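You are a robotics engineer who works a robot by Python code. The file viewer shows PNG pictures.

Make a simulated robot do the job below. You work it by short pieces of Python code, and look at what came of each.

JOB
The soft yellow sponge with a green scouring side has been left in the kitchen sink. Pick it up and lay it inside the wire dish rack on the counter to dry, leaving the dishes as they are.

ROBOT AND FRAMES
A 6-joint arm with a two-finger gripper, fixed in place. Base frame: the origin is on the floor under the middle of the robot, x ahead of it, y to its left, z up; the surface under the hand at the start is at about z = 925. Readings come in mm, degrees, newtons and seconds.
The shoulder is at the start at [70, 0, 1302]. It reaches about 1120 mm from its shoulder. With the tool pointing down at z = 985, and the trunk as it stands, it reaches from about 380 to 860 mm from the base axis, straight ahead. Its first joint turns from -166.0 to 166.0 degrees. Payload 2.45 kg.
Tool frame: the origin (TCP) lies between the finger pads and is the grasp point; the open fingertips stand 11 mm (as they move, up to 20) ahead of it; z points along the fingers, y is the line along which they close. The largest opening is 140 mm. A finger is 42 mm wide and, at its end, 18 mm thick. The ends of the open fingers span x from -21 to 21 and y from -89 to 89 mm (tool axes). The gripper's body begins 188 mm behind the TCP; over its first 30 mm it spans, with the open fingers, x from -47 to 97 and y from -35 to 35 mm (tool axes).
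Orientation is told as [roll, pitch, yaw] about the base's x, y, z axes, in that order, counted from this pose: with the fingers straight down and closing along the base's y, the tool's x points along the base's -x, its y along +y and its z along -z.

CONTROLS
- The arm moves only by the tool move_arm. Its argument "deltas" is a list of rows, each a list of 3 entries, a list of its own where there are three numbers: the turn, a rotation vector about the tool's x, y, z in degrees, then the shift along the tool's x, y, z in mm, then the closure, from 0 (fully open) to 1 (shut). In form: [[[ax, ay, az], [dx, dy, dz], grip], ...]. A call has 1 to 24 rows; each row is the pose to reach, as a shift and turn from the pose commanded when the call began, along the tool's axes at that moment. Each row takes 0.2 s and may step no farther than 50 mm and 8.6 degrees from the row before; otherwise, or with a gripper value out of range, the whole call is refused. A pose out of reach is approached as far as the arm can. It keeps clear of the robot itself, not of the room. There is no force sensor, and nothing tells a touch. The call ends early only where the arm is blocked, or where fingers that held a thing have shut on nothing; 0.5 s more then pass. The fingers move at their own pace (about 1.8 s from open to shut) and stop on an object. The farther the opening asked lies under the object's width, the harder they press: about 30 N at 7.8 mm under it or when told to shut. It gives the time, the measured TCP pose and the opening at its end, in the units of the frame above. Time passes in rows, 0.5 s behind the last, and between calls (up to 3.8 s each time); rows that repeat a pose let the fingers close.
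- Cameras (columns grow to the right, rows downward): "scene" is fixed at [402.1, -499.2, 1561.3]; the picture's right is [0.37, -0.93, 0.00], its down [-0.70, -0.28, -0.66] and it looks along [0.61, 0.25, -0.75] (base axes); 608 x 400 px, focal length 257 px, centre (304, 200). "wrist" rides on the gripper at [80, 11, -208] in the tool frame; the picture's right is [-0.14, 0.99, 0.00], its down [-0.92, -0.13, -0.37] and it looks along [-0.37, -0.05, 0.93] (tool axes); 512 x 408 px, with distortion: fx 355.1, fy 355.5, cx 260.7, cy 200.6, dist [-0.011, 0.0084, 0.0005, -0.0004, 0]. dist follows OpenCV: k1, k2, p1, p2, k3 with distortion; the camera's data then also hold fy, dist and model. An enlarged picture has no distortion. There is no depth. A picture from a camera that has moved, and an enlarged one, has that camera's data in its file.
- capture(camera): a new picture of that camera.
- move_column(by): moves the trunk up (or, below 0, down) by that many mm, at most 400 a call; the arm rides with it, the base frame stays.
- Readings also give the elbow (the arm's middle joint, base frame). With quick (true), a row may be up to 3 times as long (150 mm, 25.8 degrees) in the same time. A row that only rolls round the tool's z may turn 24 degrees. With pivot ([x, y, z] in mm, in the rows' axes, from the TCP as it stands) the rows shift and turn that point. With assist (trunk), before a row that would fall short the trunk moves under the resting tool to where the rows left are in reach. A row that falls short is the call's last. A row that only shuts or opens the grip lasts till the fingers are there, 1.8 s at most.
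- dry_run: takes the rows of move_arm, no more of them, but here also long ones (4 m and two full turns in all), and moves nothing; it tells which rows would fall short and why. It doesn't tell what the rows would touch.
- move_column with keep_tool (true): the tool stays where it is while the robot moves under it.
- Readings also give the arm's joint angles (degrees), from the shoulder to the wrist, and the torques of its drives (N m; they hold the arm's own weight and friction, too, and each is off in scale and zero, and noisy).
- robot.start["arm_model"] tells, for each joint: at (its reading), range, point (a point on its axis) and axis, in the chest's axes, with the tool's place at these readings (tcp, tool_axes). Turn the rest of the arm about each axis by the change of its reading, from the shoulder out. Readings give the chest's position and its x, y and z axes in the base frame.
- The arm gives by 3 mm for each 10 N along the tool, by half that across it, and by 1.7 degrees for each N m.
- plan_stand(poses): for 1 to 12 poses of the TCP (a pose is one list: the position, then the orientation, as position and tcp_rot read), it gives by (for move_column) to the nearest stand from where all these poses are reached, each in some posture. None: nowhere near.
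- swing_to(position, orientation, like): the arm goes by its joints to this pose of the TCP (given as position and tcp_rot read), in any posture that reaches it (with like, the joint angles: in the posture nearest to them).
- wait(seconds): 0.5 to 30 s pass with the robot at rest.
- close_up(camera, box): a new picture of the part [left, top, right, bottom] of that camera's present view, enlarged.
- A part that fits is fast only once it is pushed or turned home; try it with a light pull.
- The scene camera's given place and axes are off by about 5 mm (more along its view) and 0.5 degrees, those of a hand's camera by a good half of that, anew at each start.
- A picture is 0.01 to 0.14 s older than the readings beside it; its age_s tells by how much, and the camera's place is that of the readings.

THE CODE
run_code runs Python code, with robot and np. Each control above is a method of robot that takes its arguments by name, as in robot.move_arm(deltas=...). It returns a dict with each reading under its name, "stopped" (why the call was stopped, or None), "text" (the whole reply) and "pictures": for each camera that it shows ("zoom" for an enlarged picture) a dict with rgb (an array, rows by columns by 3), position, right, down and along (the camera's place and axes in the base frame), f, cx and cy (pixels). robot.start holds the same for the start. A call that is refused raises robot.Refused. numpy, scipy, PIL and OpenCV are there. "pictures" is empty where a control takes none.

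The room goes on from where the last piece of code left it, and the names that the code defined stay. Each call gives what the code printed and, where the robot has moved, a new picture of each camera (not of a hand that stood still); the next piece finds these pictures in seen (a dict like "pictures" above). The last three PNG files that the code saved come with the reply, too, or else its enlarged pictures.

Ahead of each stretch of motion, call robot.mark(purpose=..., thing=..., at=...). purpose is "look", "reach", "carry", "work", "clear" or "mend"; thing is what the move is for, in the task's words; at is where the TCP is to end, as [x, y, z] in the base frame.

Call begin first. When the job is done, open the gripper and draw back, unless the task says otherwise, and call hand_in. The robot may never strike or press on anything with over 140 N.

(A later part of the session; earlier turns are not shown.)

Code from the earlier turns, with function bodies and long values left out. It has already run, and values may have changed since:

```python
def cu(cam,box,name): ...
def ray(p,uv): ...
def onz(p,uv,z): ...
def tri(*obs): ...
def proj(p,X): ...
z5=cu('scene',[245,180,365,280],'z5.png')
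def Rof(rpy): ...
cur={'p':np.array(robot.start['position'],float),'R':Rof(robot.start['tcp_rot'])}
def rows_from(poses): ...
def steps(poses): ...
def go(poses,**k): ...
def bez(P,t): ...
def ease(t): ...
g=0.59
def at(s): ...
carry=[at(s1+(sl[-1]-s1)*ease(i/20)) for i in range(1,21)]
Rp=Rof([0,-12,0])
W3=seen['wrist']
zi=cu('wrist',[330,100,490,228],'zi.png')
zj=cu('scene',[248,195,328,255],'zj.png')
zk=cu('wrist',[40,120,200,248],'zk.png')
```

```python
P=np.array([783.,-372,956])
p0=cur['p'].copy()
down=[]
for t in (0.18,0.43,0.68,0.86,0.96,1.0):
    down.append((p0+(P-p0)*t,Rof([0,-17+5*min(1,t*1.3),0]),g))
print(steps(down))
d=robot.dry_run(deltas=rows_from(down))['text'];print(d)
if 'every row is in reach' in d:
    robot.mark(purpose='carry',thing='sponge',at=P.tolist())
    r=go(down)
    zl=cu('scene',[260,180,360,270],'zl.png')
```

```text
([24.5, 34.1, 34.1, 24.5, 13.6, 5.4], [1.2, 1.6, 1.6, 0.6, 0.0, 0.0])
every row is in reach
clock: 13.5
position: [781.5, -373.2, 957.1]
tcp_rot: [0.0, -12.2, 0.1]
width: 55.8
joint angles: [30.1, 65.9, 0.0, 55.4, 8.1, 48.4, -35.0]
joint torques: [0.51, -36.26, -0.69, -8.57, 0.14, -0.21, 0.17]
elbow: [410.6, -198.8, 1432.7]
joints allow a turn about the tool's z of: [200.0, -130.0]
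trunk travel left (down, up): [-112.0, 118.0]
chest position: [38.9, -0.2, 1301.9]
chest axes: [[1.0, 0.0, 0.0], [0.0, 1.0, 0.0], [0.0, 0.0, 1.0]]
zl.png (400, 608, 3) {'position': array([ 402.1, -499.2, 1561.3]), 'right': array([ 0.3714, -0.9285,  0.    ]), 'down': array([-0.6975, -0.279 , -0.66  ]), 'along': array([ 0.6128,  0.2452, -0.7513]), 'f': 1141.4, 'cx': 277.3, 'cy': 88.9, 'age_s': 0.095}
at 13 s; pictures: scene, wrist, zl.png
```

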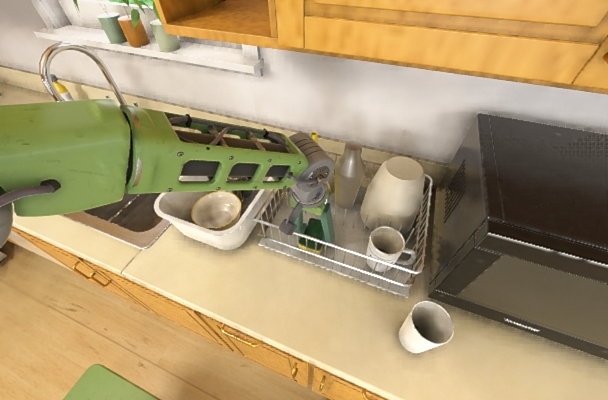

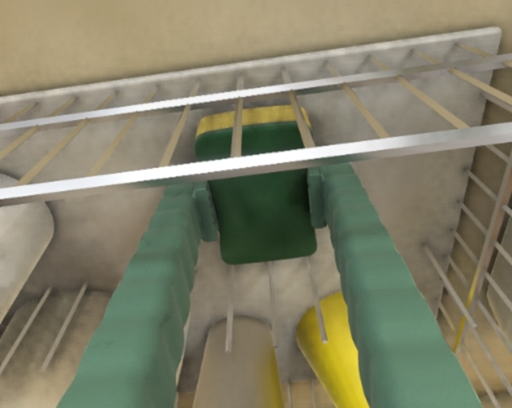

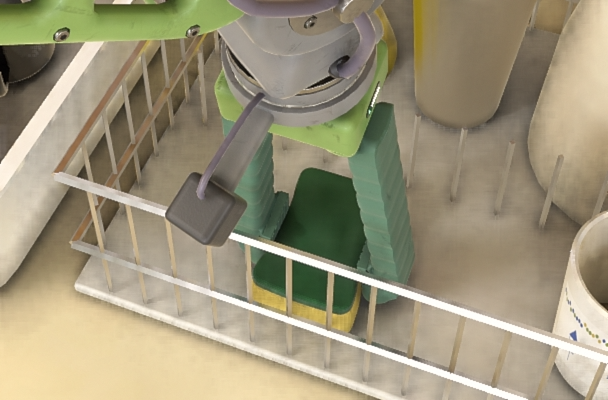

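```python
W4=seen['wrist']
print(tri((zi,(112,148)),(W4,(426,246))),tri((zk,(345,172)),(W4,(86,285))),tri((zk,(261,183)),(W4,(51,289))))
for z in (925,930,935,940):
    print(z,[onz(W4,uv,z).round(1) for uv in [(426,246),(86,285),(51,289),(199,119),(305,104),(500,30)]],onz(zi,(112,148),z).round(1),onz(zk,(345,172),z).round(1))
zm=cu('scene',[285,222,335,262],'zm.png')
zn=cu('wrist',[170,60,350,200],'zn.png')
```

```text
(array([ 848.1, -257.2,  948.9]), [0.6, 0.6]) (array([ 808.9, -473.7,  997.4]), [9.4, 9.4]) (array([ 811.4, -499. ,  994. ]), [8.5, 8.5])
925 [array([ 871.4, -245. ,  925. ]), array([ 869.2, -535.9,  925. ]), array([ 869. , -567.3,  925. ]), array([ 737.3, -405.4,  925. ]), array([ 737.3, -337.1,  925. ]), array([ 709.9, -222.4,  925. ])] [ 862.6 -249.6  925. ] [ 861.6 -498.7  925. ]
930 [array([ 866.6, -247.6,  930. ]), array([ 864.4, -531.9,  930. ]), array([ 864.2, -562.7,  930. ]), array([ 735.5, -404.4,  930. ]), array([ 735.5, -337.7,  930. ]), array([ 708.8, -225.6,  930. ])] [ 859.5 -251.1  930. ] [ 858.5 -496.6  930. ]
935 [array([ 861.8, -250.3,  935. ]), array([ 859.7, -528. ,  935. ]), array([ 859.5, -558. ,  935. ]), array([ 733.8, -403.4,  935. ]), array([ 733.8, -338.2,  935. ]), array([ 707.6, -228.7,  935. ])] [ 856.4 -252.6  935. ] [ 855.4 -494.5  935. ]
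940 [array([ 857., -253.,  940.]), array([ 854.9, -524. ,  940. ]), array([ 854.7, -553.3,  940. ]), array([ 732. , -402.4,  940. ]), array([ 732. , -338.8,  940. ]), array([ 706.5, -231.9,  940. ])] [ 853.3 -254.1  940. ] [ 852.3 -492.4  940. ]
zm.png (400, 608, 3) {'position': array([ 402.1, -499.2, 1561.3]), 'right': array([ 0.3714, -0.9285,  0.    ]), 'down': array([-0.6975, -0.279 , -0.66  ]), 'along': array([ 0.6128,  0.2452, -0.7513]), 'f': 2568.2, 'cx': 244.0, 'cy': -220.0, 'age_s': 0.095}
zn.png (410, 512, 3) {'position': array([ 660.1, -361.8, 1144.9]), 'right': array([0.1334, 0.9906, 0.0304]), 'down': array([ 0.8235, -0.1279,  0.5527]), 'along': array([ 0.5513, -0.0486, -0.8329]), 'f': 1007.4, 'cx': 257.7, 'cy': 405.3, 'age_s': 0.108}
at 13 s; pictures: zm.png, zn.png
```

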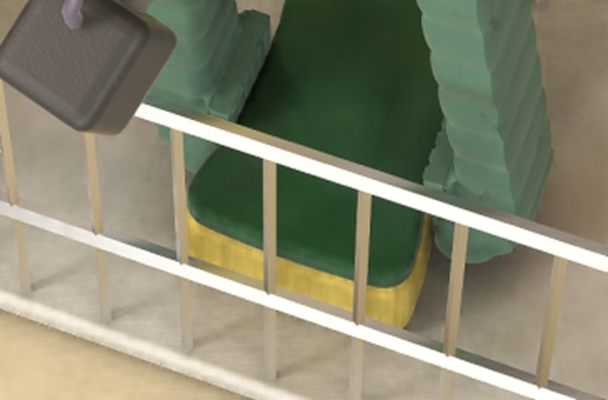

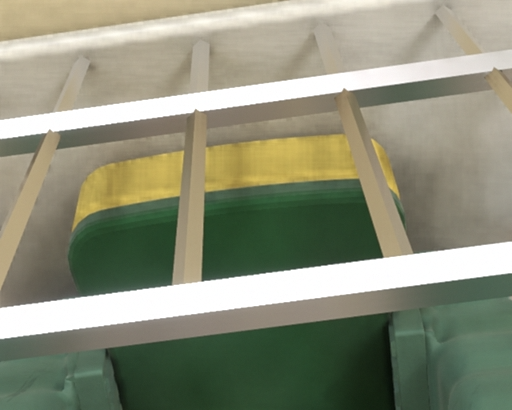

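```python
E=np.array([690.,-350,1150])
out=[(P,Rp,0.32)]
for i in range(1,9):
    t=ease(i/8)
    out.append((bez([P,[783,-372,1070],[770,-368,1135],E],t),Rof([0,-12-5*min(1,t*2),0]),0.32))
print(steps(out))
d=robot.dry_run(deltas=rows_from(out))['text'];print(d)
if 'every row is in reach' in d:
    robot.mark(purpose='clear',thing='sponge',at=E.tolist())
    r=go(out)
    zo=cu('scene',[240,120,450,310],'zo.png')
```

```text
([0.0, 27.7, 35.8, 37.6, 34.9, 30.8, 27.6, 25.0, 19.8], [0.0, 0.8, 1.2, 1.4, 1.5, 0.0, 0.0, 0.0, 0.0])
every row is in reach
clock: 16.6
position: [689.8, -347.3, 1151.7]
tcp_rot: [0.1, -17.1, -0.1]
width: 95.3
joint angles: [33.5, 36.0, 0.0, 84.1, 13.1, 46.1, -41.3]
joint torques: [0.66, -28.85, -0.86, -9.32, 0.16, -0.23, 0.21]
elbow: [303.4, -151.5, 1613.6]
joints allow a turn about the tool's z of: [210.0, -130.0]
trunk travel left (down, up): [-112.0, 118.0]
chest position: [40.8, -0.3, 1303.2]
chest axes: [[1.0, 0.0, -0.0003], [0.0, 1.0, 0.0], [0.0003, 0.0, 1.0]]
zo.png (400, 608, 3) {'position': array([ 402.1, -499.2, 1561.3]), 'right': array([ 0.3714, -0.9285,  0.    ]), 'down': array([-0.6975, -0.279 , -0.66  ]), 'along': array([ 0.6128,  0.2452, -0.7513]), 'f': 540.7, 'cx': 217.7, 'cy': 168.4, 'age_s': 0.089}
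at 17 s; pictures: scene, wrist, zo.png
```

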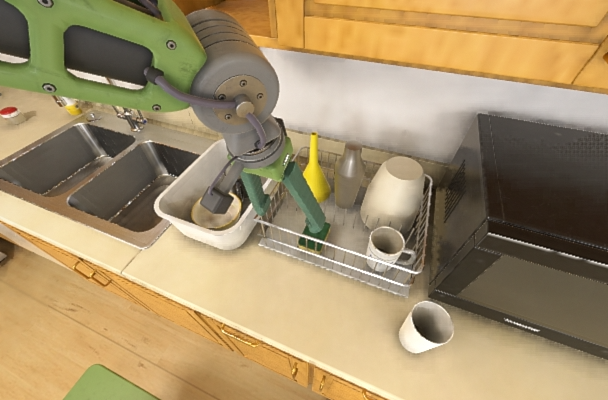

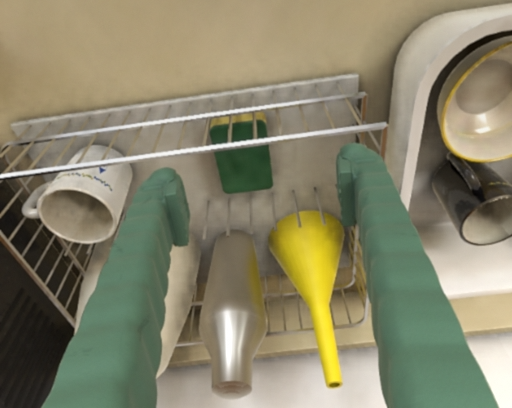

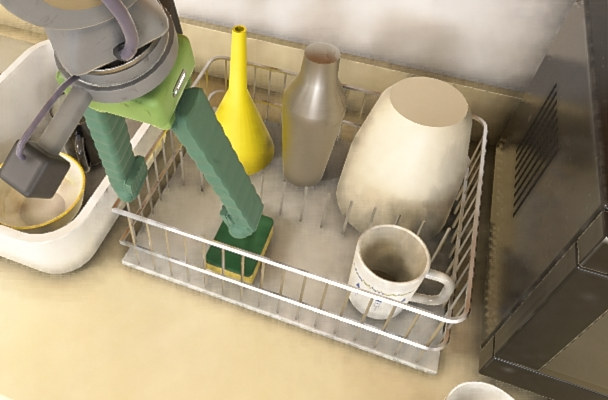

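Request:
hand_in()

```text
Handed in.
```

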